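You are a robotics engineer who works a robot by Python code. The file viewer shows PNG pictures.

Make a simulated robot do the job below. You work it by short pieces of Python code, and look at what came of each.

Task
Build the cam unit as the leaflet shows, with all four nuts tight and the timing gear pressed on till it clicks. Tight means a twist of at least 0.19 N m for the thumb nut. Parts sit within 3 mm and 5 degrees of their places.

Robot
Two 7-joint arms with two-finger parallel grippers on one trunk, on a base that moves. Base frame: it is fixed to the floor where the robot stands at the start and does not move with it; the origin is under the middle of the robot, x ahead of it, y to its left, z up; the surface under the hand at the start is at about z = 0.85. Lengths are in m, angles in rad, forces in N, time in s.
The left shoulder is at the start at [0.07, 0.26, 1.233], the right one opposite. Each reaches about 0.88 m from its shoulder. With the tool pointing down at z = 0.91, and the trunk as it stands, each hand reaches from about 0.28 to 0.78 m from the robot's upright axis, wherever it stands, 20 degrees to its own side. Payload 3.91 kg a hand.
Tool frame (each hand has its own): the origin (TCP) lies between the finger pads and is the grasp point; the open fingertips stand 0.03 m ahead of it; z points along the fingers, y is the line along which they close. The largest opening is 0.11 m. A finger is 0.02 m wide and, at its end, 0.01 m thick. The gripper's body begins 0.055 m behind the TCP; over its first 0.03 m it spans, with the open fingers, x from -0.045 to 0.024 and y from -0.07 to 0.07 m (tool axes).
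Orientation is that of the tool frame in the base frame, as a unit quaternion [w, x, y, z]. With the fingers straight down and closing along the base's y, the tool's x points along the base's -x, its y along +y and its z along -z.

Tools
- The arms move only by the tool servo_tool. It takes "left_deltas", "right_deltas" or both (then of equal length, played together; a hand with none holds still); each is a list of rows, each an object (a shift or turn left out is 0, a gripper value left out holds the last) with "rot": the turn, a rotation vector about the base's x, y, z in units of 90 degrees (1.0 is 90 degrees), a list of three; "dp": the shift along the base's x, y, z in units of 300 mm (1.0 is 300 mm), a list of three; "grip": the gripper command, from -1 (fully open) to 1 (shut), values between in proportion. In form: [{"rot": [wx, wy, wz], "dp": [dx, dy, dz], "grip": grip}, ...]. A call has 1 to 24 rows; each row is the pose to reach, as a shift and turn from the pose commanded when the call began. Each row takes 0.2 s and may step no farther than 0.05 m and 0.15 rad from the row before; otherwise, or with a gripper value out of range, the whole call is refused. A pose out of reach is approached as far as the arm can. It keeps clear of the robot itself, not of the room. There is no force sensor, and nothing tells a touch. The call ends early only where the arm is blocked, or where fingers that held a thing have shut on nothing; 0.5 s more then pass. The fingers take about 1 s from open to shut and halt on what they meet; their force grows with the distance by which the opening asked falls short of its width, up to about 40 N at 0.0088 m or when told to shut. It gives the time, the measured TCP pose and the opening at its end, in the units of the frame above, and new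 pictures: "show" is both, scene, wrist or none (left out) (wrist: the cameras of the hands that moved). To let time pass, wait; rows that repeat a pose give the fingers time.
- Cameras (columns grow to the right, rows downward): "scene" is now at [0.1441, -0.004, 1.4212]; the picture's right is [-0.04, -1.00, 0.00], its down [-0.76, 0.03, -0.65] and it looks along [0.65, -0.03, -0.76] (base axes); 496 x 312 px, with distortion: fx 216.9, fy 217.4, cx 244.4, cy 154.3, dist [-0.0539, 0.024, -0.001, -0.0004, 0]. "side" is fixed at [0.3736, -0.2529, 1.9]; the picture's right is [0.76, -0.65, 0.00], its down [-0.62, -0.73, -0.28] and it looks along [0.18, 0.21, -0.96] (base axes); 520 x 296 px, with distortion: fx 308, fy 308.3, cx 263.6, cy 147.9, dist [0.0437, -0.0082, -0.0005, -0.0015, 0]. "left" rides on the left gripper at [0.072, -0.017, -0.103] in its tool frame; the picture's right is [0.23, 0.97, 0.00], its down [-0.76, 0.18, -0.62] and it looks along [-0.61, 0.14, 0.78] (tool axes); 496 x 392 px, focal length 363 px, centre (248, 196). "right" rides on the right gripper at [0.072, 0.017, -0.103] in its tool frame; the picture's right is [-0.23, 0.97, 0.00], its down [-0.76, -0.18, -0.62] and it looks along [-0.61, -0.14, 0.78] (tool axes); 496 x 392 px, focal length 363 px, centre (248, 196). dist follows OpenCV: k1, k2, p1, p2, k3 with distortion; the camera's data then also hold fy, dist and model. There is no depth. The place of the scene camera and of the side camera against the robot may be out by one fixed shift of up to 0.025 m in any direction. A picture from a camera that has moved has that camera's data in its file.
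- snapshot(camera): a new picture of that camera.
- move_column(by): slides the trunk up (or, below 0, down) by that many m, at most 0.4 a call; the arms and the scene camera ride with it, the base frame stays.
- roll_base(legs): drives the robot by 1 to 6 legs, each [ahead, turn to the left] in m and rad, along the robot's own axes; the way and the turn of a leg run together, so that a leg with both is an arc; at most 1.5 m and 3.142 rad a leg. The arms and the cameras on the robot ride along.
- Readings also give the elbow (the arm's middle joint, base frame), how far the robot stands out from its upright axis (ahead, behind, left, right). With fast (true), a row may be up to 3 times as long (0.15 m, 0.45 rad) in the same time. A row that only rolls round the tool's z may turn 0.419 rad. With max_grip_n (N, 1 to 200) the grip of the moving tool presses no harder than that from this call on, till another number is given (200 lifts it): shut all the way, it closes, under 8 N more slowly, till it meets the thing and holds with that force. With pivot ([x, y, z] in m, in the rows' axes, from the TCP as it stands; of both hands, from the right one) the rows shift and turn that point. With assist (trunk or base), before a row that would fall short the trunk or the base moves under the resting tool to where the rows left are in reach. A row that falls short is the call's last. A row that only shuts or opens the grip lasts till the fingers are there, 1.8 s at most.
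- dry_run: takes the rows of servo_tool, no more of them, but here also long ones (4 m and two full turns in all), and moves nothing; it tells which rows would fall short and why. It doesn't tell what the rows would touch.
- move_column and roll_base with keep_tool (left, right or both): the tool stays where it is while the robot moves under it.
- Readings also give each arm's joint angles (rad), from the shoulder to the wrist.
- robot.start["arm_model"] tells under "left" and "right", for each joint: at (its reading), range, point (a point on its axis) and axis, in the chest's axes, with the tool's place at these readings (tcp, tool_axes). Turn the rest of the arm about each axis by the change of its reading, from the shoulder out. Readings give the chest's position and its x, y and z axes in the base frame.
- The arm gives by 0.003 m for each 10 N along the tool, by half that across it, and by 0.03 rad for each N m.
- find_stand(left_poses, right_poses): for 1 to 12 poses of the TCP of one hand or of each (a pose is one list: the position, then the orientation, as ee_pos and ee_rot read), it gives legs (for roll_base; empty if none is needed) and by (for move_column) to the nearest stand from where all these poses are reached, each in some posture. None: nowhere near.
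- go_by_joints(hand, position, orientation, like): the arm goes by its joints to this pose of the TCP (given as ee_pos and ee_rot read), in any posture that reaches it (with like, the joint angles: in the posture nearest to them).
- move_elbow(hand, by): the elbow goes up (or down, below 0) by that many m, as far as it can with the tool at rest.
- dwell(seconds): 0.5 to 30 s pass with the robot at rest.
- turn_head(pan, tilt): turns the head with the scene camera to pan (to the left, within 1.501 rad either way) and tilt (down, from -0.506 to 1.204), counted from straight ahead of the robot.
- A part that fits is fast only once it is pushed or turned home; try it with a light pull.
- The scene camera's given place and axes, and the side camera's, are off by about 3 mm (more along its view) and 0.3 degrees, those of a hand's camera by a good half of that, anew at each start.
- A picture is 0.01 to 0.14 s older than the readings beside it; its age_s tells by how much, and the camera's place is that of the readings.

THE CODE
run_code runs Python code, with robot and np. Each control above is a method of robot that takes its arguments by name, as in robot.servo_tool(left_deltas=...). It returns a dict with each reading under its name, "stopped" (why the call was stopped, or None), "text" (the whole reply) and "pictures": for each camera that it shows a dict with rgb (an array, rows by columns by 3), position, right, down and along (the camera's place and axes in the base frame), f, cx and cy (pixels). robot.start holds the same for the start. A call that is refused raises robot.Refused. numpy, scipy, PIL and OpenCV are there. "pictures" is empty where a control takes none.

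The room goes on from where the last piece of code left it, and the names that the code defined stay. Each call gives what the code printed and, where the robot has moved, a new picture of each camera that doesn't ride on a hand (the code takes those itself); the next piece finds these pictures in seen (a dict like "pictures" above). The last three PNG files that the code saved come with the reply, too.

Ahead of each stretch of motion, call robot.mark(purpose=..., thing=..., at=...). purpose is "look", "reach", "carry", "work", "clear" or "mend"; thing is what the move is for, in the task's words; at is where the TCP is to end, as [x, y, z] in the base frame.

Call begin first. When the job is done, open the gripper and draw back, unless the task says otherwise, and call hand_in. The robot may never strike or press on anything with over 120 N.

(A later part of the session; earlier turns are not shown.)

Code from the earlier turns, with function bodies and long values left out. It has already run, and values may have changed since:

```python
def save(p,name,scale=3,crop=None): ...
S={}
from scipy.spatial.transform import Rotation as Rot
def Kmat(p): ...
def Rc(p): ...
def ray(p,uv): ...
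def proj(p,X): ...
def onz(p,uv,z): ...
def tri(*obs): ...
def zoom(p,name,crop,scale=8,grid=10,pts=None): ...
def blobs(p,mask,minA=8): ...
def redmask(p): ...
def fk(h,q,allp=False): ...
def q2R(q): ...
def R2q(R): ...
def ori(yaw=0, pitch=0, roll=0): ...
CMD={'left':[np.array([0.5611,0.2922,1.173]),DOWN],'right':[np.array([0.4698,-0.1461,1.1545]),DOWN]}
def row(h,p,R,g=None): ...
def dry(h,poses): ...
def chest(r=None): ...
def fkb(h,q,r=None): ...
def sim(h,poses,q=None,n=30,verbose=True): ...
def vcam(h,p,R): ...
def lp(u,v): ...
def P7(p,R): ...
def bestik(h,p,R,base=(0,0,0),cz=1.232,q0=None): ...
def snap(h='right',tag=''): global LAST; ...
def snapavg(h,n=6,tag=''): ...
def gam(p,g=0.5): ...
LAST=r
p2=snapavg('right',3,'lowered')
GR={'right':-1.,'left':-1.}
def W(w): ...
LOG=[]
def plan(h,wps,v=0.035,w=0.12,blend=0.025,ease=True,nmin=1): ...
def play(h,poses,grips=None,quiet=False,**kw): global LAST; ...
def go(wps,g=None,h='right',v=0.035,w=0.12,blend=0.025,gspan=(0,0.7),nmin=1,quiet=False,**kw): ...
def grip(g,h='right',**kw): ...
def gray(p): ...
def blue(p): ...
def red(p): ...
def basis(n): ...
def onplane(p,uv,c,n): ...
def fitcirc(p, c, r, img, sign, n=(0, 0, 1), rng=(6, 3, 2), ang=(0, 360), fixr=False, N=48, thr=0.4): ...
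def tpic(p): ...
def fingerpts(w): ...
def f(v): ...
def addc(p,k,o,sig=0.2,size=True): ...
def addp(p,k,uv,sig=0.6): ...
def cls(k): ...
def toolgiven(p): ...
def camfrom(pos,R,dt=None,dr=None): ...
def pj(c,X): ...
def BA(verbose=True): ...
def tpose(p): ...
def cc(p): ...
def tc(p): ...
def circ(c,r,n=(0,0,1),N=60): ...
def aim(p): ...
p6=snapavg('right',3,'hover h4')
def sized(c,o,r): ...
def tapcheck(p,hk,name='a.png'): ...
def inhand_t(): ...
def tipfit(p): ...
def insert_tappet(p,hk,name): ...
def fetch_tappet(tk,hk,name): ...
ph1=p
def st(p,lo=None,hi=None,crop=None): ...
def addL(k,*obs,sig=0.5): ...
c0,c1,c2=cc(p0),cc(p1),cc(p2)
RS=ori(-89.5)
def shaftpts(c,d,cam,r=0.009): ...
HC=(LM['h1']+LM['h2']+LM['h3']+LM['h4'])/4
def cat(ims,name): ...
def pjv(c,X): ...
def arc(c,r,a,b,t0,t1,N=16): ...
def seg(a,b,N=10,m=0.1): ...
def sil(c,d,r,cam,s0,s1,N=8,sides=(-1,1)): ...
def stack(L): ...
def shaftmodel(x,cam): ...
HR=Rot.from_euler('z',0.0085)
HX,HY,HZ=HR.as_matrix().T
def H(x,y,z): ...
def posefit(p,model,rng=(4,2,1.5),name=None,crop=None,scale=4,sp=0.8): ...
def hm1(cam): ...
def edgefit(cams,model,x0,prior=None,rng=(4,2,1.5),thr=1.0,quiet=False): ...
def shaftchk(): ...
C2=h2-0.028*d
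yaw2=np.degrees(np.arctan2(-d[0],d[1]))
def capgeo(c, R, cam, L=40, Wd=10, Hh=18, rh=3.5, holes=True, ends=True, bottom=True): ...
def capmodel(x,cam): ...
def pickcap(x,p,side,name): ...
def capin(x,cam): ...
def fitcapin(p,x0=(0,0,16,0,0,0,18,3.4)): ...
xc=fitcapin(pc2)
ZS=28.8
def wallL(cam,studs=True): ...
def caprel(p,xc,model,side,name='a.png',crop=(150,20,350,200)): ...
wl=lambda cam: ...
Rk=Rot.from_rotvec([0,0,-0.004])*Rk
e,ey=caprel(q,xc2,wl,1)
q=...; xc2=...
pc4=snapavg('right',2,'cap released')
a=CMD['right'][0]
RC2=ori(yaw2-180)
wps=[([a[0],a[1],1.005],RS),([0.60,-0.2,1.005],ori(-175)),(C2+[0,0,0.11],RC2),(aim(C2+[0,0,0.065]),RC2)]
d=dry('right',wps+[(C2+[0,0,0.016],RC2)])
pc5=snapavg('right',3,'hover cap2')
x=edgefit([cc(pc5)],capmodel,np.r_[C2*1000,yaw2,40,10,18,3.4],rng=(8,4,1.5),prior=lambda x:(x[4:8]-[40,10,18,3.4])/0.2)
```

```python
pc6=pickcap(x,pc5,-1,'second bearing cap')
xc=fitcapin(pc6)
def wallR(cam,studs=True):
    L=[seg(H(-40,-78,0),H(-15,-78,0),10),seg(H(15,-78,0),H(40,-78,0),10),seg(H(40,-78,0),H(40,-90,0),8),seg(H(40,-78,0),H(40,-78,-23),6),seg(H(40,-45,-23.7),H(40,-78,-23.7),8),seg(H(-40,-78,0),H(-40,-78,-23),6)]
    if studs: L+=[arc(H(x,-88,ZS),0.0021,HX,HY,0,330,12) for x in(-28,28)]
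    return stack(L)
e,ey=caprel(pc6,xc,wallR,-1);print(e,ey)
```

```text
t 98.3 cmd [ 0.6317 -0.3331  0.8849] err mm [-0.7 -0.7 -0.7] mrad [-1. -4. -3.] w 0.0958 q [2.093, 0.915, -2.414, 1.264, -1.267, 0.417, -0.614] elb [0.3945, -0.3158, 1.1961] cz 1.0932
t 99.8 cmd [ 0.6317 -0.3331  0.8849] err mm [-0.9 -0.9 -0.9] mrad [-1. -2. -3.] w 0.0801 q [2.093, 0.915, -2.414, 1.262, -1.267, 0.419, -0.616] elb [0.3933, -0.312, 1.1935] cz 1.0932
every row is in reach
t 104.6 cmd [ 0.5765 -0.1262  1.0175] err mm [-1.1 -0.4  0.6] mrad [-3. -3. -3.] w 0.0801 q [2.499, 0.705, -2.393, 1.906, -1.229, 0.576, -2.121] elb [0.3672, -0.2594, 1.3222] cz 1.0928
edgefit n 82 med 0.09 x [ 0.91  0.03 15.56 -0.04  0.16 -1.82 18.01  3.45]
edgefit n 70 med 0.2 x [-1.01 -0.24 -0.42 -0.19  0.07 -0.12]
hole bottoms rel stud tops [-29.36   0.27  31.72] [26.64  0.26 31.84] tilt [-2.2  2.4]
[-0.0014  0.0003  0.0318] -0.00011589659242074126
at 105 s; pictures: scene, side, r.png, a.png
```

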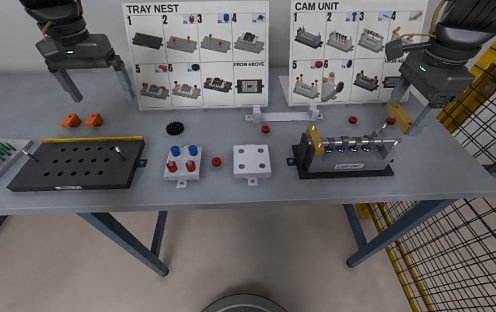

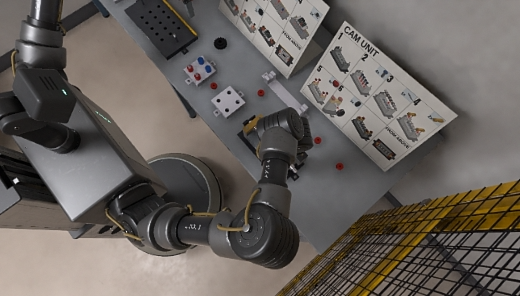

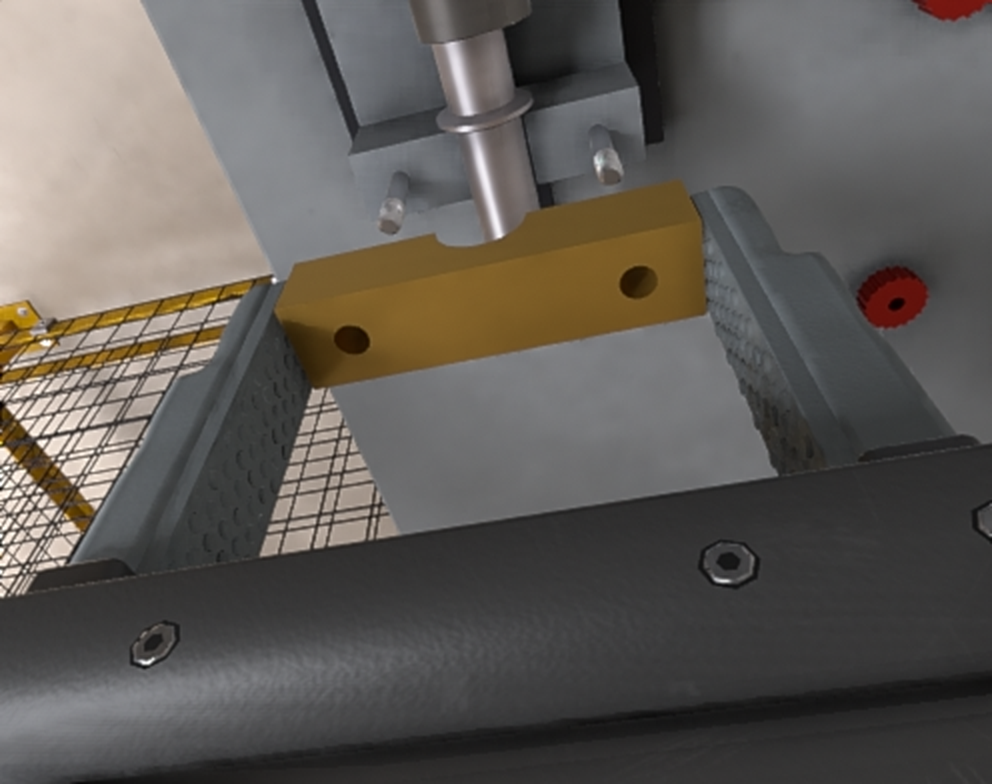

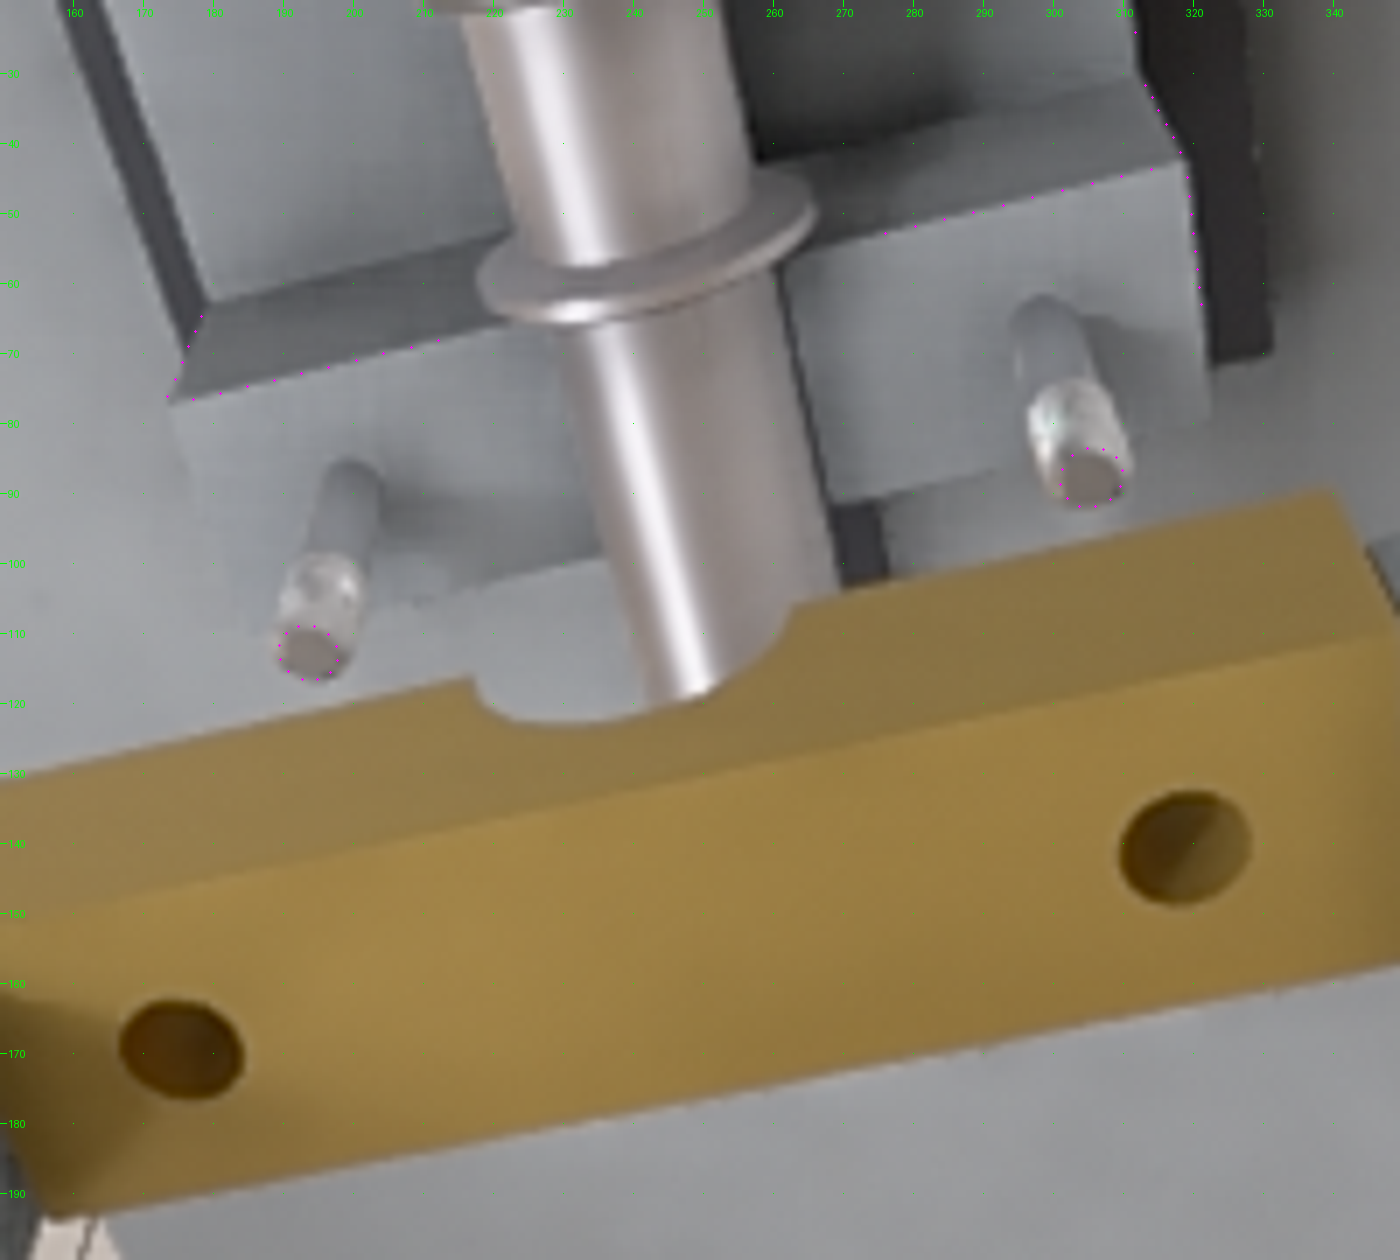

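```python
wr=lambda cam: wallR(cam,False)
Rk=RS
go([(CMD['right'][0]-HR.apply(e*[0.7,0.7,1])+[0,0,0.0015],Rk)],v=0.012)
q=snapavg('right',3,'cap low');e,ey=caprel(q,xc,wr,-1,crop=(150,20,350,140));print(e,ey)
```

```text
t 105.8 cmd [ 0.5775 -0.1264  0.9872] err mm [1.2 0.1 0.2] mrad [ 1. -1.  4.] w 0.0801 q [2.41, 0.742, -2.337, 1.923, -1.241, 0.497, -2.11] elb [0.3818, -0.2626, 1.2953] cz 1.0925
edgefit n 50 med 0.1 x [-0.23 -0.03  0.21 -0.    0.02 -0.  ]
hole bottoms rel stud tops [-26.45   0.16   2.14] [29.55  0.47  2.27] tilt [-2.3  1.4]
[0.0015 0.0003 0.0022] 0.00549797726089335
at 106 s; pictures: scene, side, a.png
```

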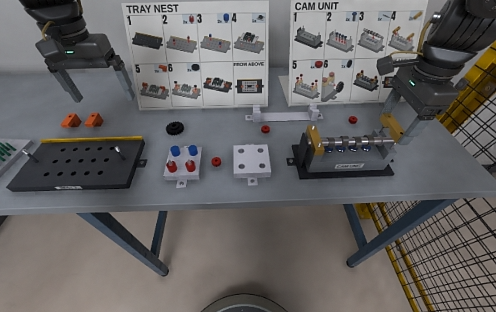

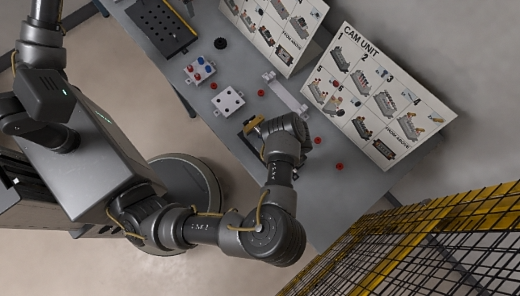

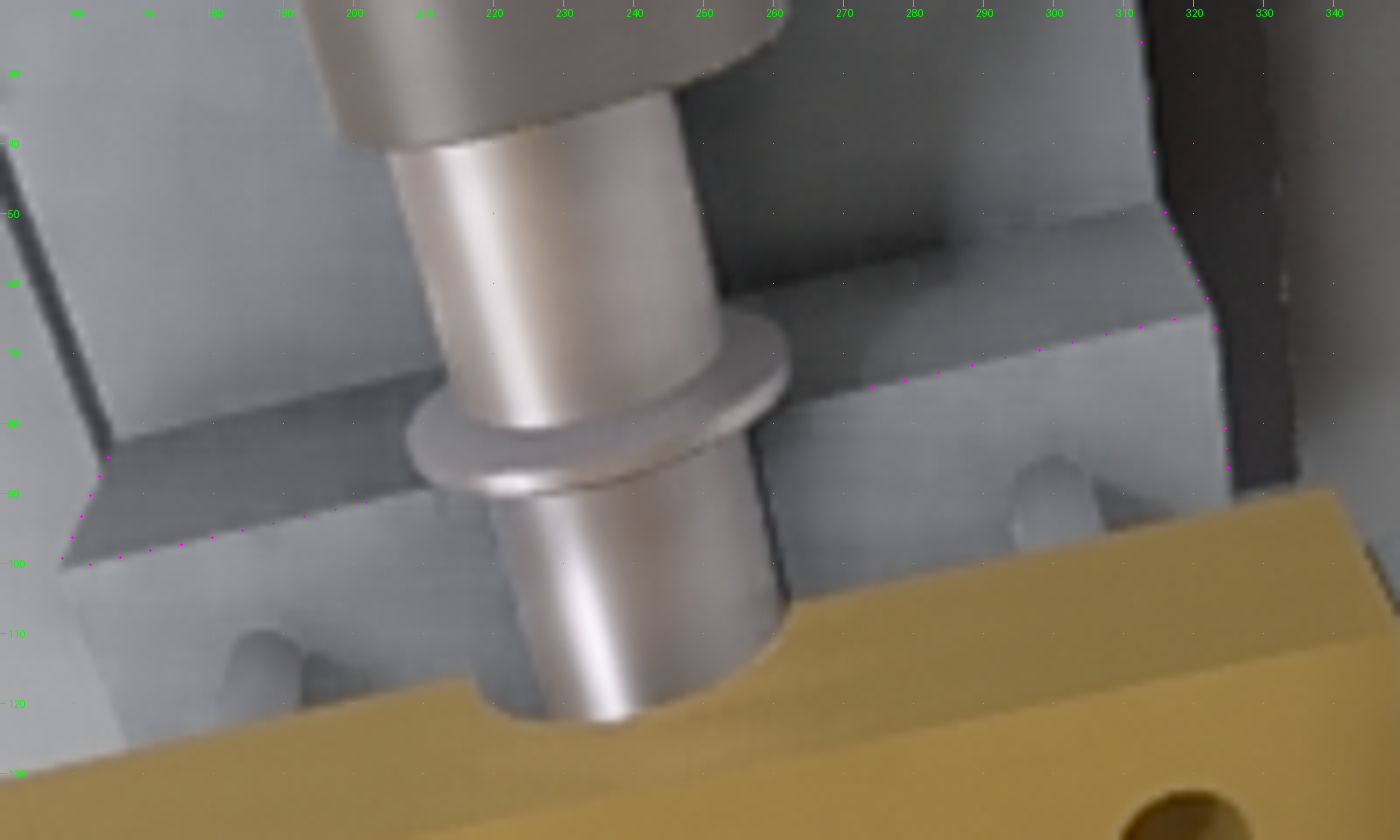

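```python
Rk=Rot.from_rotvec([0,0,-0.003])*Rk
go([(CMD['right'][0]-HR.apply(e*[0.85,0.7,1])+[0,0,0.0006],Rk)],v=0.012)
q=snapavg('right',2,'cap low');e,ey=caprel(q,xc,wr,-1,crop=(150,20,350,140))
if np.abs(e[:2]).max()<0.0009:
    a=CMD['right'][0]-0.6*np.array([e[0],e[1],0])
    play('right',[(a+[0,0,z],Rk) for z in(-0.0005,-0.0025,-0.006)])
    q=snapavg('right',2,'cap on');xc2=fitcapin(q,xc);e,ey=caprel(q,xc2,wr,-1,crop=(150,20,350,140))
```

```text
t 106.4 cmd [ 0.5762 -0.1266  0.9856] err mm [-0.6  0.3  0.8] mrad [ 0. -3. -1.] w 0.0801 q [2.412, 0.749, -2.337, 1.934, -1.241, 0.494, -2.096] elb [0.3802, -0.2684, 1.2954] cz 1.0925
edgefit n 51 med 0.1 x [-0.73 -0.45  0.41 -0.02 -0.03 -0.19]
hole bottoms rel stud tops [-29.12  -0.2    1.14] [26.88 -0.3   1.28] tilt [-2.5 -0.9]
at 106 s; pictures: scene, side, a.png
```

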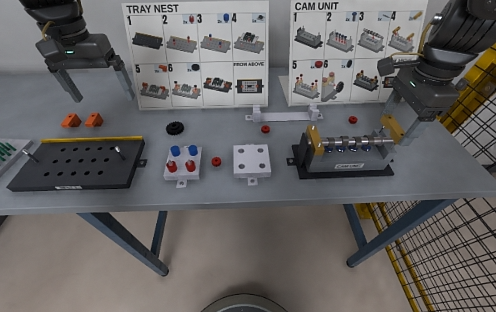

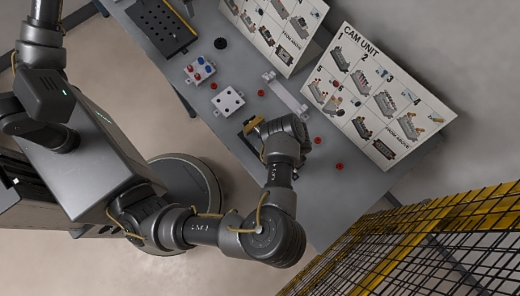

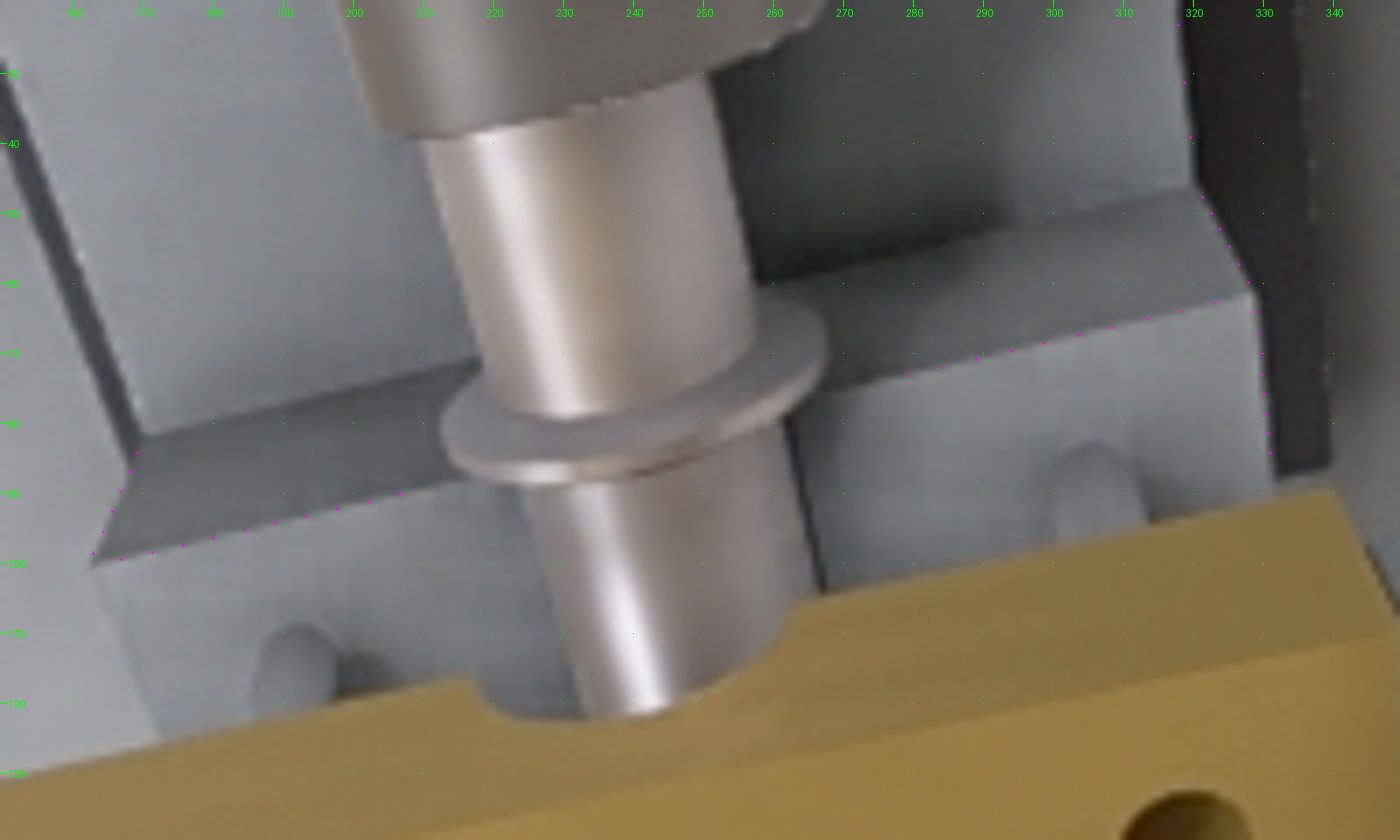

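```python
a=CMD['right'][0].copy();d=-0.5*np.array([e[0],e[1],0])
play('right',[(a+d*f+[0,0,z],Rk) for f,z in((0.6,-0.0004),(1,-0.001),(1,-0.002),(1,-0.0035),(1,-0.0055))])
q=snapavg('right',2,'cap on');xc2=fitcapin(q,xc);e,ey=caprel(q,xc2,wr,-1,crop=(150,20,350,140))
```

```text
t 107.8 cmd [ 0.5767 -0.1265  0.9801] err mm [ 0.4 -0.5  0.5] mrad [ 0. -3. -1.] w 0.0801 q [2.396, 0.75, -2.337, 1.934, -1.232, 0.48, -2.093] elb [0.3832, -0.2711, 1.2964] cz 1.0925
edgefit n 82 med 0.1 x [ 0.92  0.03 15.53 -0.22  1.28 -1.81 18.02  3.42]
edgefit n 51 med 0.1 x [-0.85 -0.34  0.04 -0.02  0.02 -0.04]
hole bottoms rel stud tops [-27.85   0.16  -5.23] [28.15  0.06 -5.01] tilt [-4.  -1.5]
at 108 s; pictures: scene, side, a.png
```

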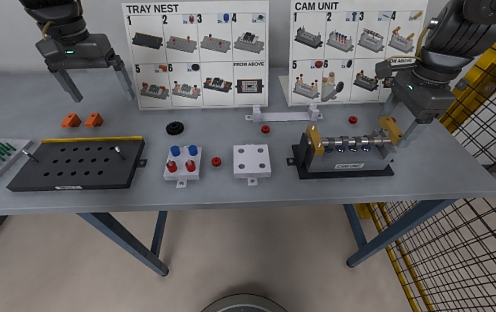

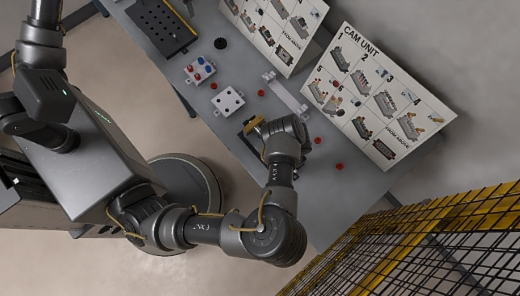

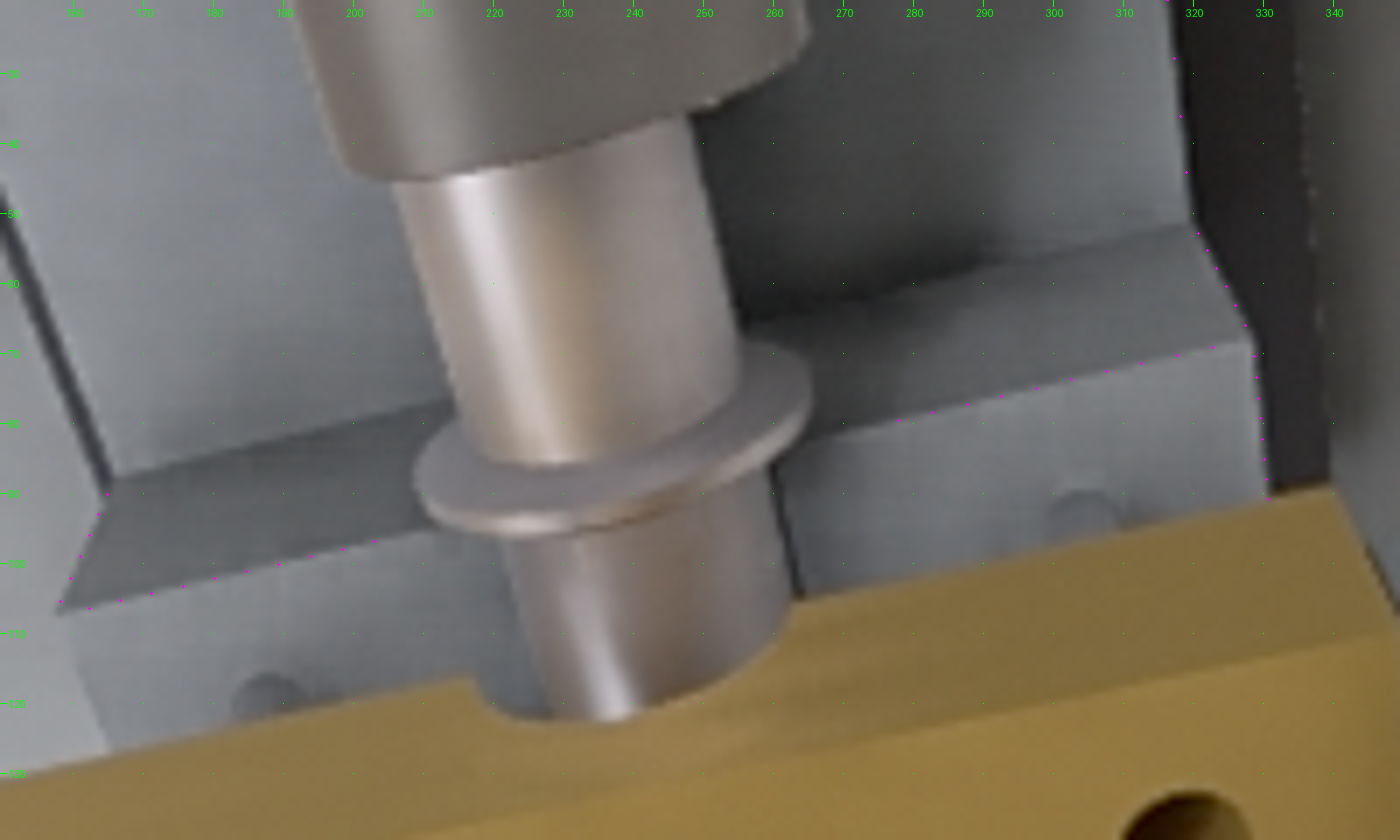

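```python
go([(CMD['right'][0]+[0,0,-(ZS/1000+e[2])+0.0004],Rk)],v=0.007)
q=snapavg('right',2,'cap down');xc2=fitcapin(q,xc)
pos,R=tpose(q);rel=HR.inv().apply(pos+R.apply(xc2[:3]/1000)-HC)*1000;print(rel)
if rel[2]<19.5:
    robot.mark(purpose='clear',thing='second bearing cap',at=(CMD['right'][0]+[0,0,0.05]).tolist())
    grip(W(0.096))
pc7=snapavg('right',2,'cap2 released');save(gam(pc7,.7),'r.png',2)
zoom(gam(pc5,.6),'a.png',(0,95,60,165),12);zoom(gam(pc6,.6),'b.png',(420,125,475,175),14)
```

```text
t 109.3 cmd [ 0.5767 -0.1265  0.9568] err mm [-0.8 -1.8 -0.3] mrad [ 0. -3. -1.] w 0.0801 q [2.347, 0.764, -2.337, 1.953, -1.206, 0.426, -2.075] elb [0.3897, -0.2659, 1.28] cz 1.0925
edgefit n 76 med 0.18 x [ 0.79  0.02 15.73 -0.1   1.36 -1.71 18.08  2.87]
[  0.1321 -88.1931  17.9742]
t 109.9 cmd [ 0.5767 -0.1265  0.9568] err mm [ 0.8  0.1 -1.8] mrad [ 0. -3. -1.] w 0.0961 q [2.346, 0.763, -2.339, 1.951, -1.204, 0.426, -2.077] elb [0.3897, -0.2659, 1.28] cz 1.0925
at 110 s; pictures: scene, side, r.png, a.png, b.png
```

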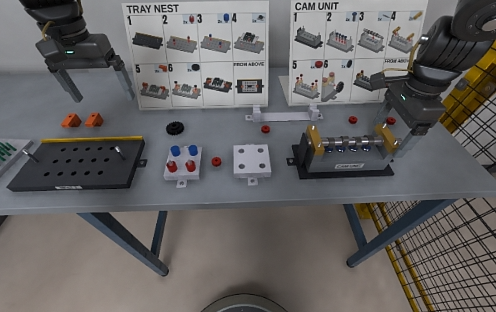

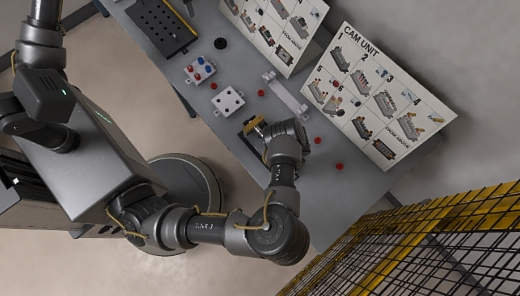

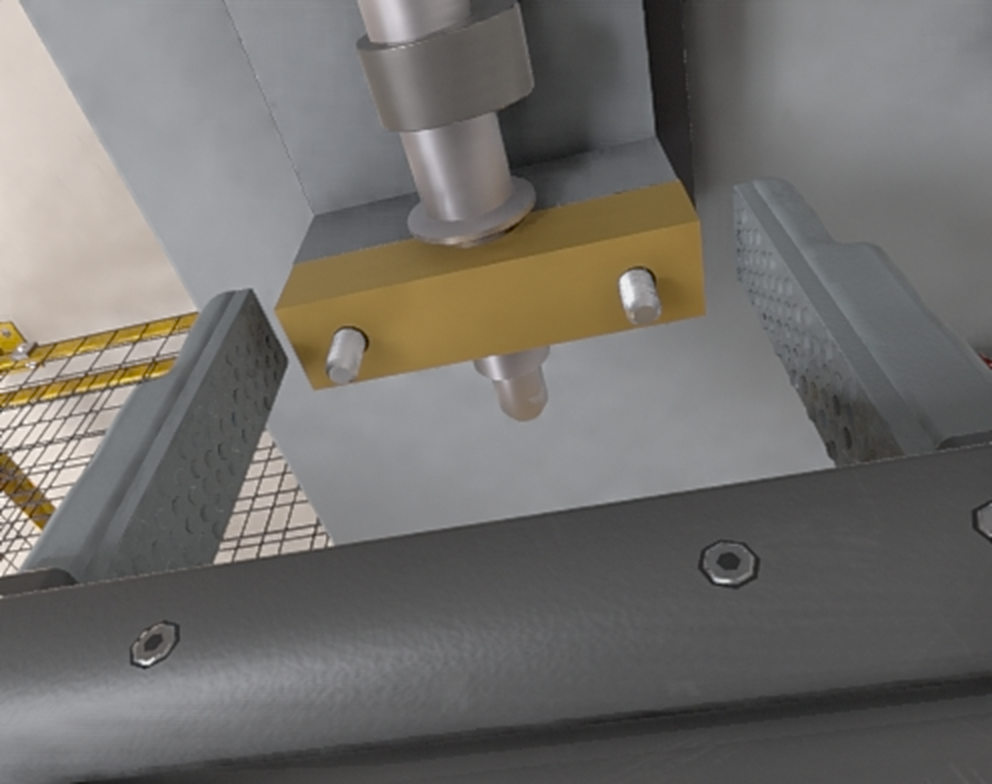

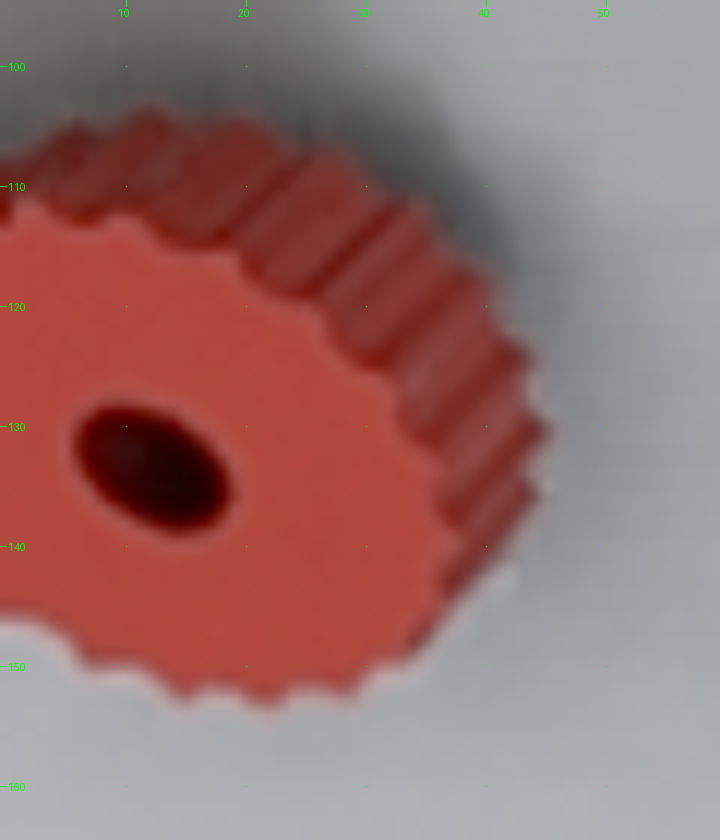

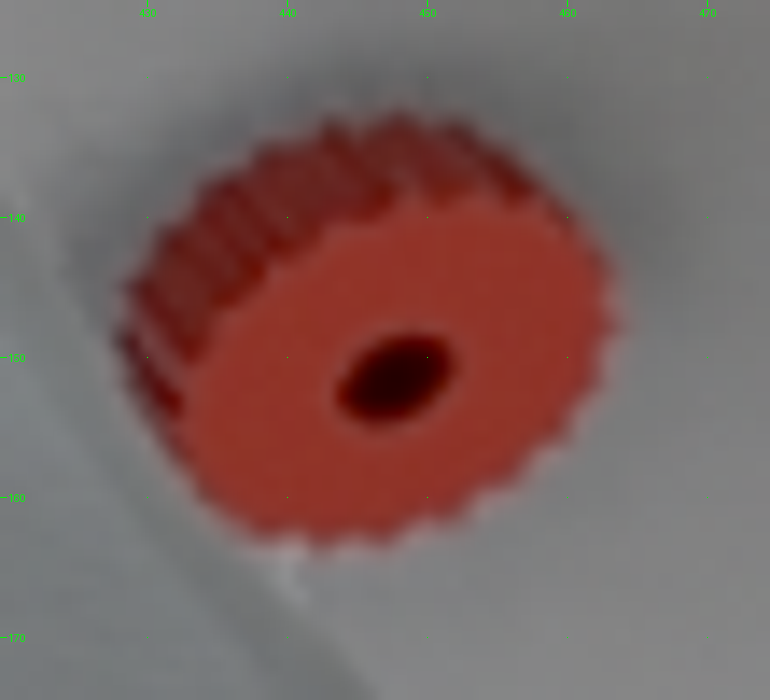

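```python
X,e=tri((cc(pc5),(12.2,133.4)),(cc(pc6),(447.6,151.5)));print(X,e)
ZN=0.8628
N={1:onz(cc(pc5),(12.2,133.4),ZN),2:onz(cc(ph1),(485.5,207),ZN),3:onz(c2,(345,184),ZN),4:onz(S['left'],(239,10.3),ZN)}
print(N,onz(c0,(304,200),ZN),onz(c1,(320.5,112),ZN))
# cap poses relative to the studs
CAP={}
for side,p in ((1,pc4),(-1,pc7)):
    pos,R=posefit(p,lambda cam:stack([arc(H(x,side*88,ZS),0.0021,HX,HY,0,345,24) for x in(-28,28)]+[seg(H(sx*40,side*88+10,-1),H(sx*40,side*88+10,-23),8) for sx in(-1,1)]),name='a.png' if side>0 else 'b.png',crop=(130,60,370,205),scale=5,rng=(2.5,1.5,1.2))
    cam=dict(camfrom(pos,R),rgb=p['rgb'])
    m=lambda x,cam:capgeo(H(x[0],side*88+x[1],x[2]),HR*Rot.from_euler('z',90+x[3],degrees=True),cam,holes=False)
    CAP[side]=edgefit([cam],m,[0,0,18,0],rng=(2.5,1.5))
RN=ori(-85)
a=CMD['right'][0]
wps=[([a[0],a[1],1.0],RS),(N[1]+[-0.02,0.01,0.12],RN),(aim(N[1]+[0,0,0.06]),RN)]
print(dry('right',wps+[(N[1]+[0,0,0.019],RN)]));sim('right',wps+[(N[1]+[0,0,0.019],RN),(H(28,-88,62),ori(-55))])
s=H(28,-88,55)
print(dry('right',[(s,ori(y)) for y in range(-55,-376,-40)]))
```

```text
[ 0.7175 -0.2426  0.8653] [0.49, 0.49]
{1: array([ 0.7176, -0.2407,  0.8628]), 2: array([ 0.726 , -0.1267,  0.8628]), 3: array([0.6928, 0.1499, 0.8628]), 4: array([0.5738, 0.2859, 0.8628])} [ 0.7272 -0.1238  0.8628] [0.6918 0.1499 0.8628]
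edgefit n 64 med 0.21 x [-0.41 -0.11 -0.68 -0.09 -0.03  0.06]
edgefit n 52 med 0.11 x [ 0.38 -0.09 17.46 -0.22]
edgefit n 64 med 0.25 x [-0.13 -0.51 -0.03 -0.13 -0.07  0.12]
edgefit n 51 med 0.1 x [ 0.26 -0.16 17.17 -0.2 ]
every row is in reach
[ 0.5767 -0.1265  1.    ] q [ 2.43  0.74 -2.33  1.91 -1.26  0.53 -2.12] elbow [ 0.377 -0.264  1.302] wrist [ 0.577 -0.126  1.19 ] err 0.0
[ 0.6976 -0.2307  0.9828] q [ 2.21  0.56 -2.57  1.16 -1.22  0.73 -2.77] elbow [ 0.445 -0.214  1.269] wrist [ 0.698 -0.229  1.174] err 0.0045
[ 0.7183 -0.2411  0.9233] q [ 2.07  0.56 -2.56  1.06 -1.13  0.7  -2.77] elbow [ 0.469 -0.212  1.228] wrist [ 0.718 -0.241  1.113] err 0.0
[ 0.7176 -0.2407  0.8818] q [ 2.    0.59 -2.53  1.09 -1.08  0.63 -2.73] elbow [ 0.473 -0.22   1.205] wrist [ 0.718 -0.241  1.072] err 0.0
[ 0.6038 -0.1255  0.985 ] q [ 2.39  0.67 -2.4   1.82 -1.18  0.53 -2.75] elbow [ 0.395 -0.246  1.302] wrist [ 0.604 -0.125  1.175] err 0.0
right hand would fall short: row 7, 8, 9 (row 7: joint 3, 7 at its end (1 is at the shoulder); short by 0.002 m and 1.78 rad; another posture of the arm reaches the last pose; with assist the robot looks for a place from which the rows are in reach)
at 110 s; pictures: scene, side, a.png, b.png
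```

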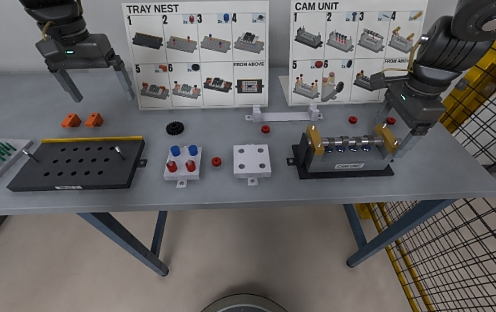

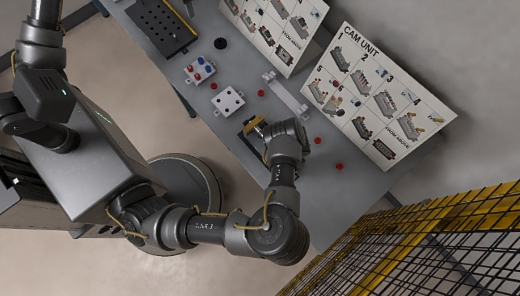

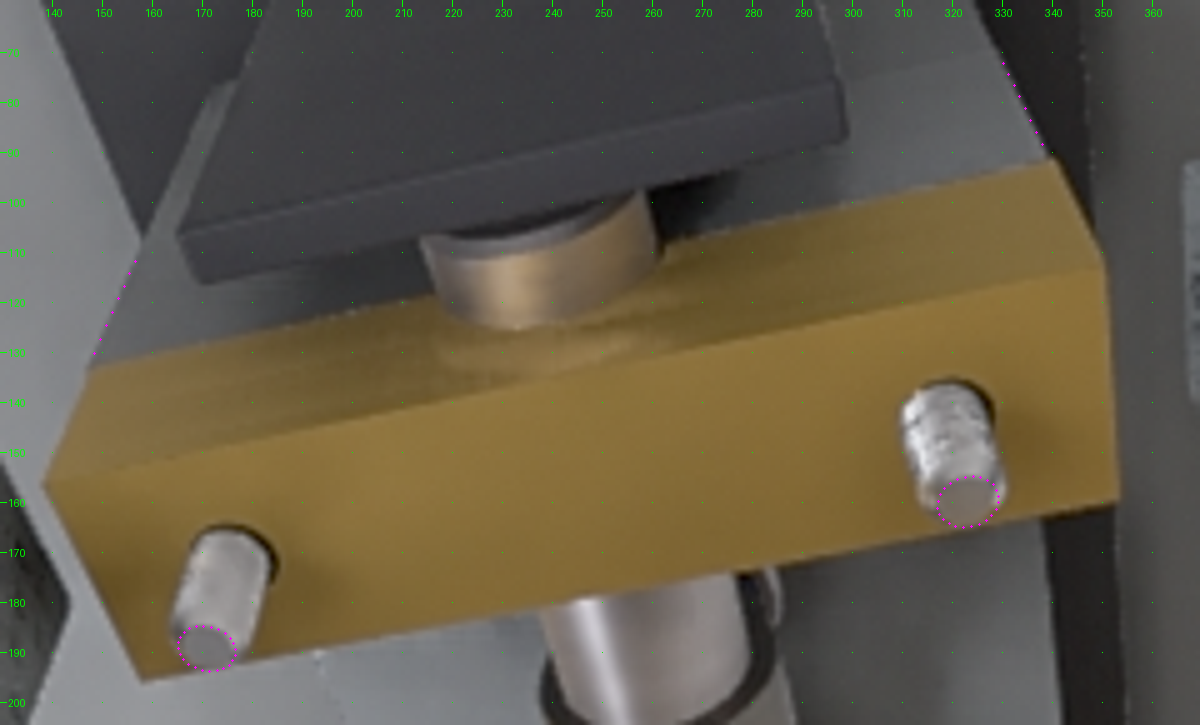

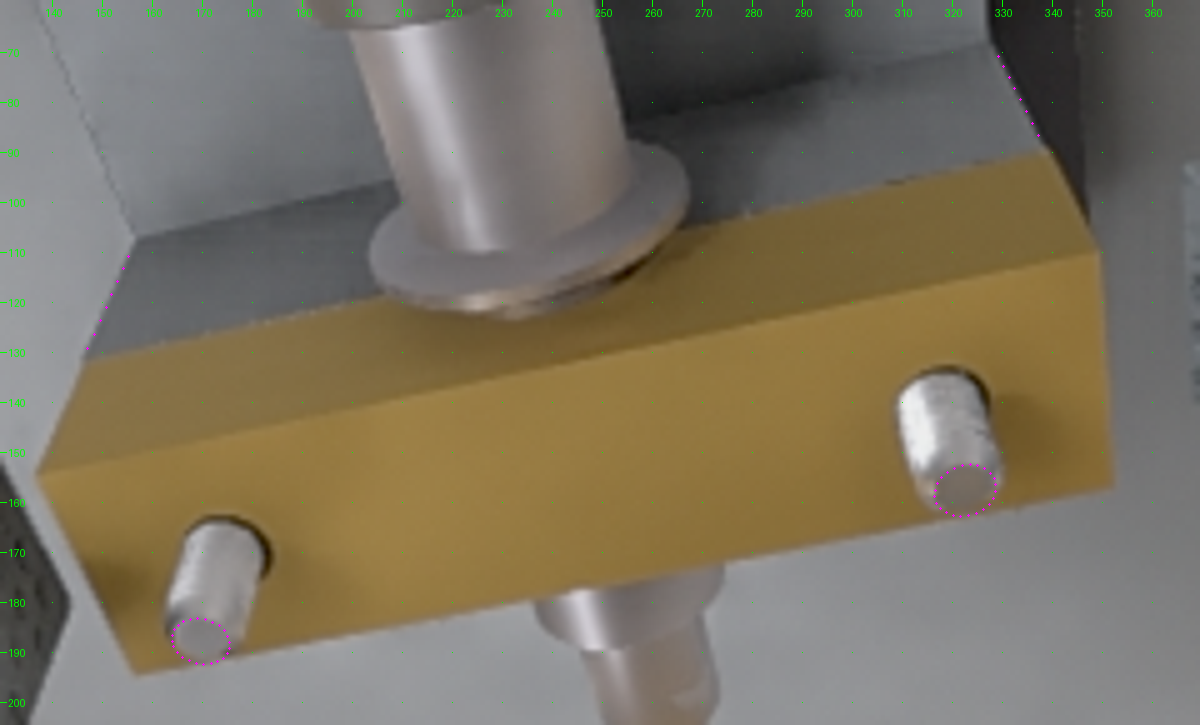

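```python
def rows(h,poses,gs=None):
    out=[];prev=np.zeros(3)
    for i,(p,R) in enumerate(poses):
        w=(R*CMD[h][1].inv()).as_rotvec();n=np.linalg.norm(w)
        u=w/n if n>1e-6 else (prev/np.linalg.norm(prev) if np.linalg.norm(prev)>1e-6 else np.zeros(3))
        w=min([w+k*2*np.pi*u for k in(0,-1,1)],key=lambda v:np.linalg.norm(v-prev));prev=w
        d={'dp':[float(v) for v in (np.array(p)-CMD[h][0])/0.3],'rot':[float(v) for v in w/(np.pi/2)]}
        if gs is not None and gs[i] is not None: d['grip']=float(gs[i])
        out.append(d)
    return out
def dry(h,poses): return robot.dry_run(**{h+'_deltas':rows(h,poses)})['text']
def play(h,poses,grips=None,quiet=False,**kw):
    global LAST
    grips=grips if grips is not None else [None]*len(poses)
    for k in range(0,len(poses),24):
        ps=poses[k:k+24];gs=grips[k:k+24]
        r=robot.servo_tool(**{h+'_deltas':rows(h,ps,gs)},**kw);LAST=r
        CMD[h]=[np.array(ps[-1][0]),ps[-1][1]]
        for g in gs:
            if g is not None: GR[h]=g
        LOG.append((h,CMD[h][0].copy(),CMD[h][1],{k:v for k,v in r.items() if k not in('pictures',)}))
        e=np.array(r[h+'_ee_pos'])-CMD[h][0];er=(q2R(r[h+'_ee_rot'])*CMD[h][1].inv()).as_rotvec()
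        if not quiet or r['stopped']: print('t',r['t'],'cmd',CMD[h][0],'err mm',(e*1000).round(1),'mrad',(er*1000).round(0),'w',r[h+'_width'],'q',r[h+'_joint angles'],'elb',r[h+'_elbow'],'cz',r['chest position'][2])
        extra=[k for k in r if k not in robot.start]
        if r['stopped'] or extra: print('!!',r['stopped'],{k:r[k] for k in extra})
        if r['stopped']: raise RuntimeError('stopped')
    return r
print(dry('right',[(s,ori(y)) for y in range(-55,-376,-40)]))
robot.mark(purpose='reach',thing='first thumb nut',at=(N[1]+[0,0,0.019]).tolist())
go(wps,g=W(0.04),v=0.03,blend=0.03,gspan=(0.35,0.85))
pn1=snapavg('right',3,'hover n1');save(pn1,'r.png',2)
EX,EY,EZ=np.eye(3)
def nutgeo(c,up,cam,ro,rh,hh,gripped=False,hole=True):
    v=cam['position']-c;v=v-up*(v@up);v/=np.linalg.norm(v);u=np.cross(up,v)
    L=[arc(c,ro,v,u,0,357,120)] if not gripped else [arc(c,ro,v,u,-60,60,45),arc(c,ro,v,u,120,240,45)]
    L.append(arc(c-up*hh,ro,v,u,-55,55,40))
    if hole: L.append(arc(c,rh,v,u,0,354,60))
    return stack(L)
def rr(p): a=p['rgb'].astype(float);return np.dstack([a[...,0]-a[...,1],a[...,0]*0.5])
nm=lambda x,cam:nutgeo(x[:3]/1000,EZ,cam,*(x[3:6]/1000))
cam=dict(cc(pn1),rgb=rr(pn1))
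x=edgefit([cam],nm,np.r_[N[1]*1000,12,3.2,12],prior=lambda x:[(x[2]-x[5]-850.8)/0.3],rng=(6,3,2))
zoom(gam(pn1,.6),'a.png',(205,65,290,145),11,pts=pjv(cam,nm(x,cam)[0]))
```

```text
every row is in reach
t 112.4 cmd [ 0.7183 -0.2411  0.9233] err mm [-1.7  1.  -0.6] mrad [ 3.  3. -2.] w 0.0514 q [2.053, 0.569, -2.51, 1.04, -1.194, 0.677, -2.808] elb [0.4693, -0.2123, 1.2218] cz 1.0923
edgefit n 220 med 0.31 x [ 717.5  -244.59  860.44   12.38    3.19    9.64]
at 113 s; pictures: scene, side, r.png, a.png
```

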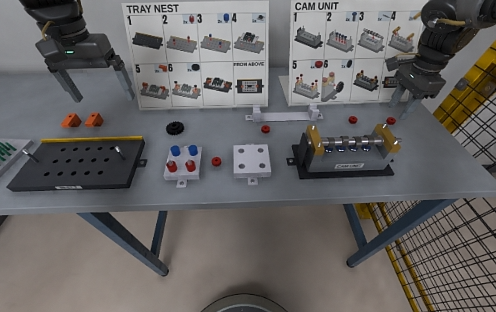

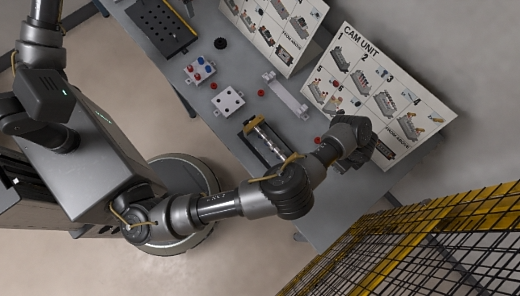

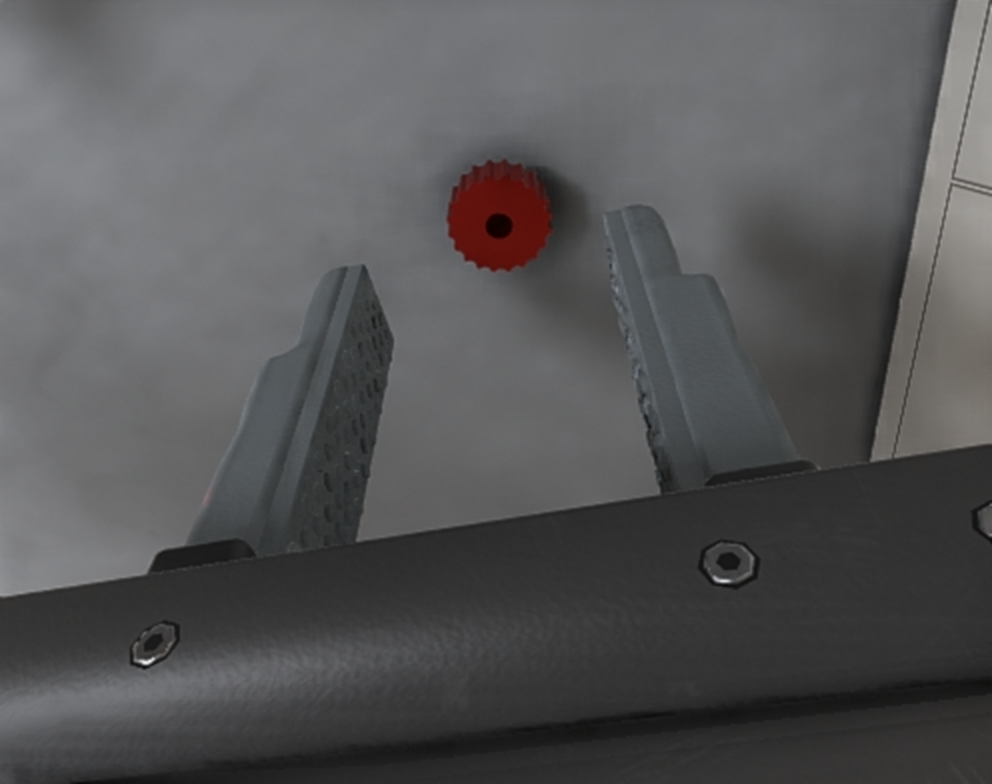

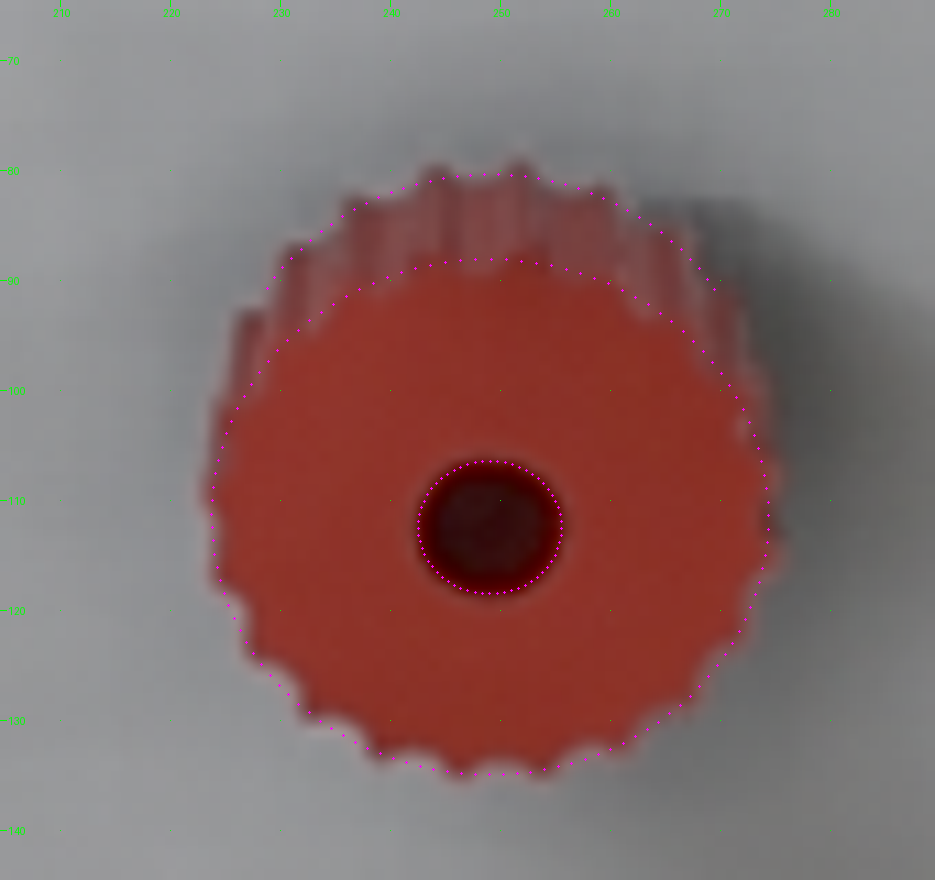

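```python
print(tri((cc(pc5),(12.2,133.4)),(cc(pc6),(447.6,151.5)),(cc(pn1),(249.0,112.4))))
print(tri((cc(pc5),(12.2,133.4)),(cc(pn1),(249.0,112.4)),(c0,(220,210.8))))
zoom(gam(p2,.6),'a.png',(320,160,370,200),18);zoom(gam(p6,.6),'b.png',(435,195,490,235),16)
sc4=snapavg('scene',8);zoom(gam(sc4,.7),'c.png',(340,110,400,132),20)
```

```text
(array([ 0.7176, -0.2425,  0.8651]), [0.56, 0.46, 0.25])
(array([ 0.7175, -0.2427,  0.865 ]), [0.4, 0.42, 0.37])
at 113 s; pictures: a.png, b.png, c.png
```

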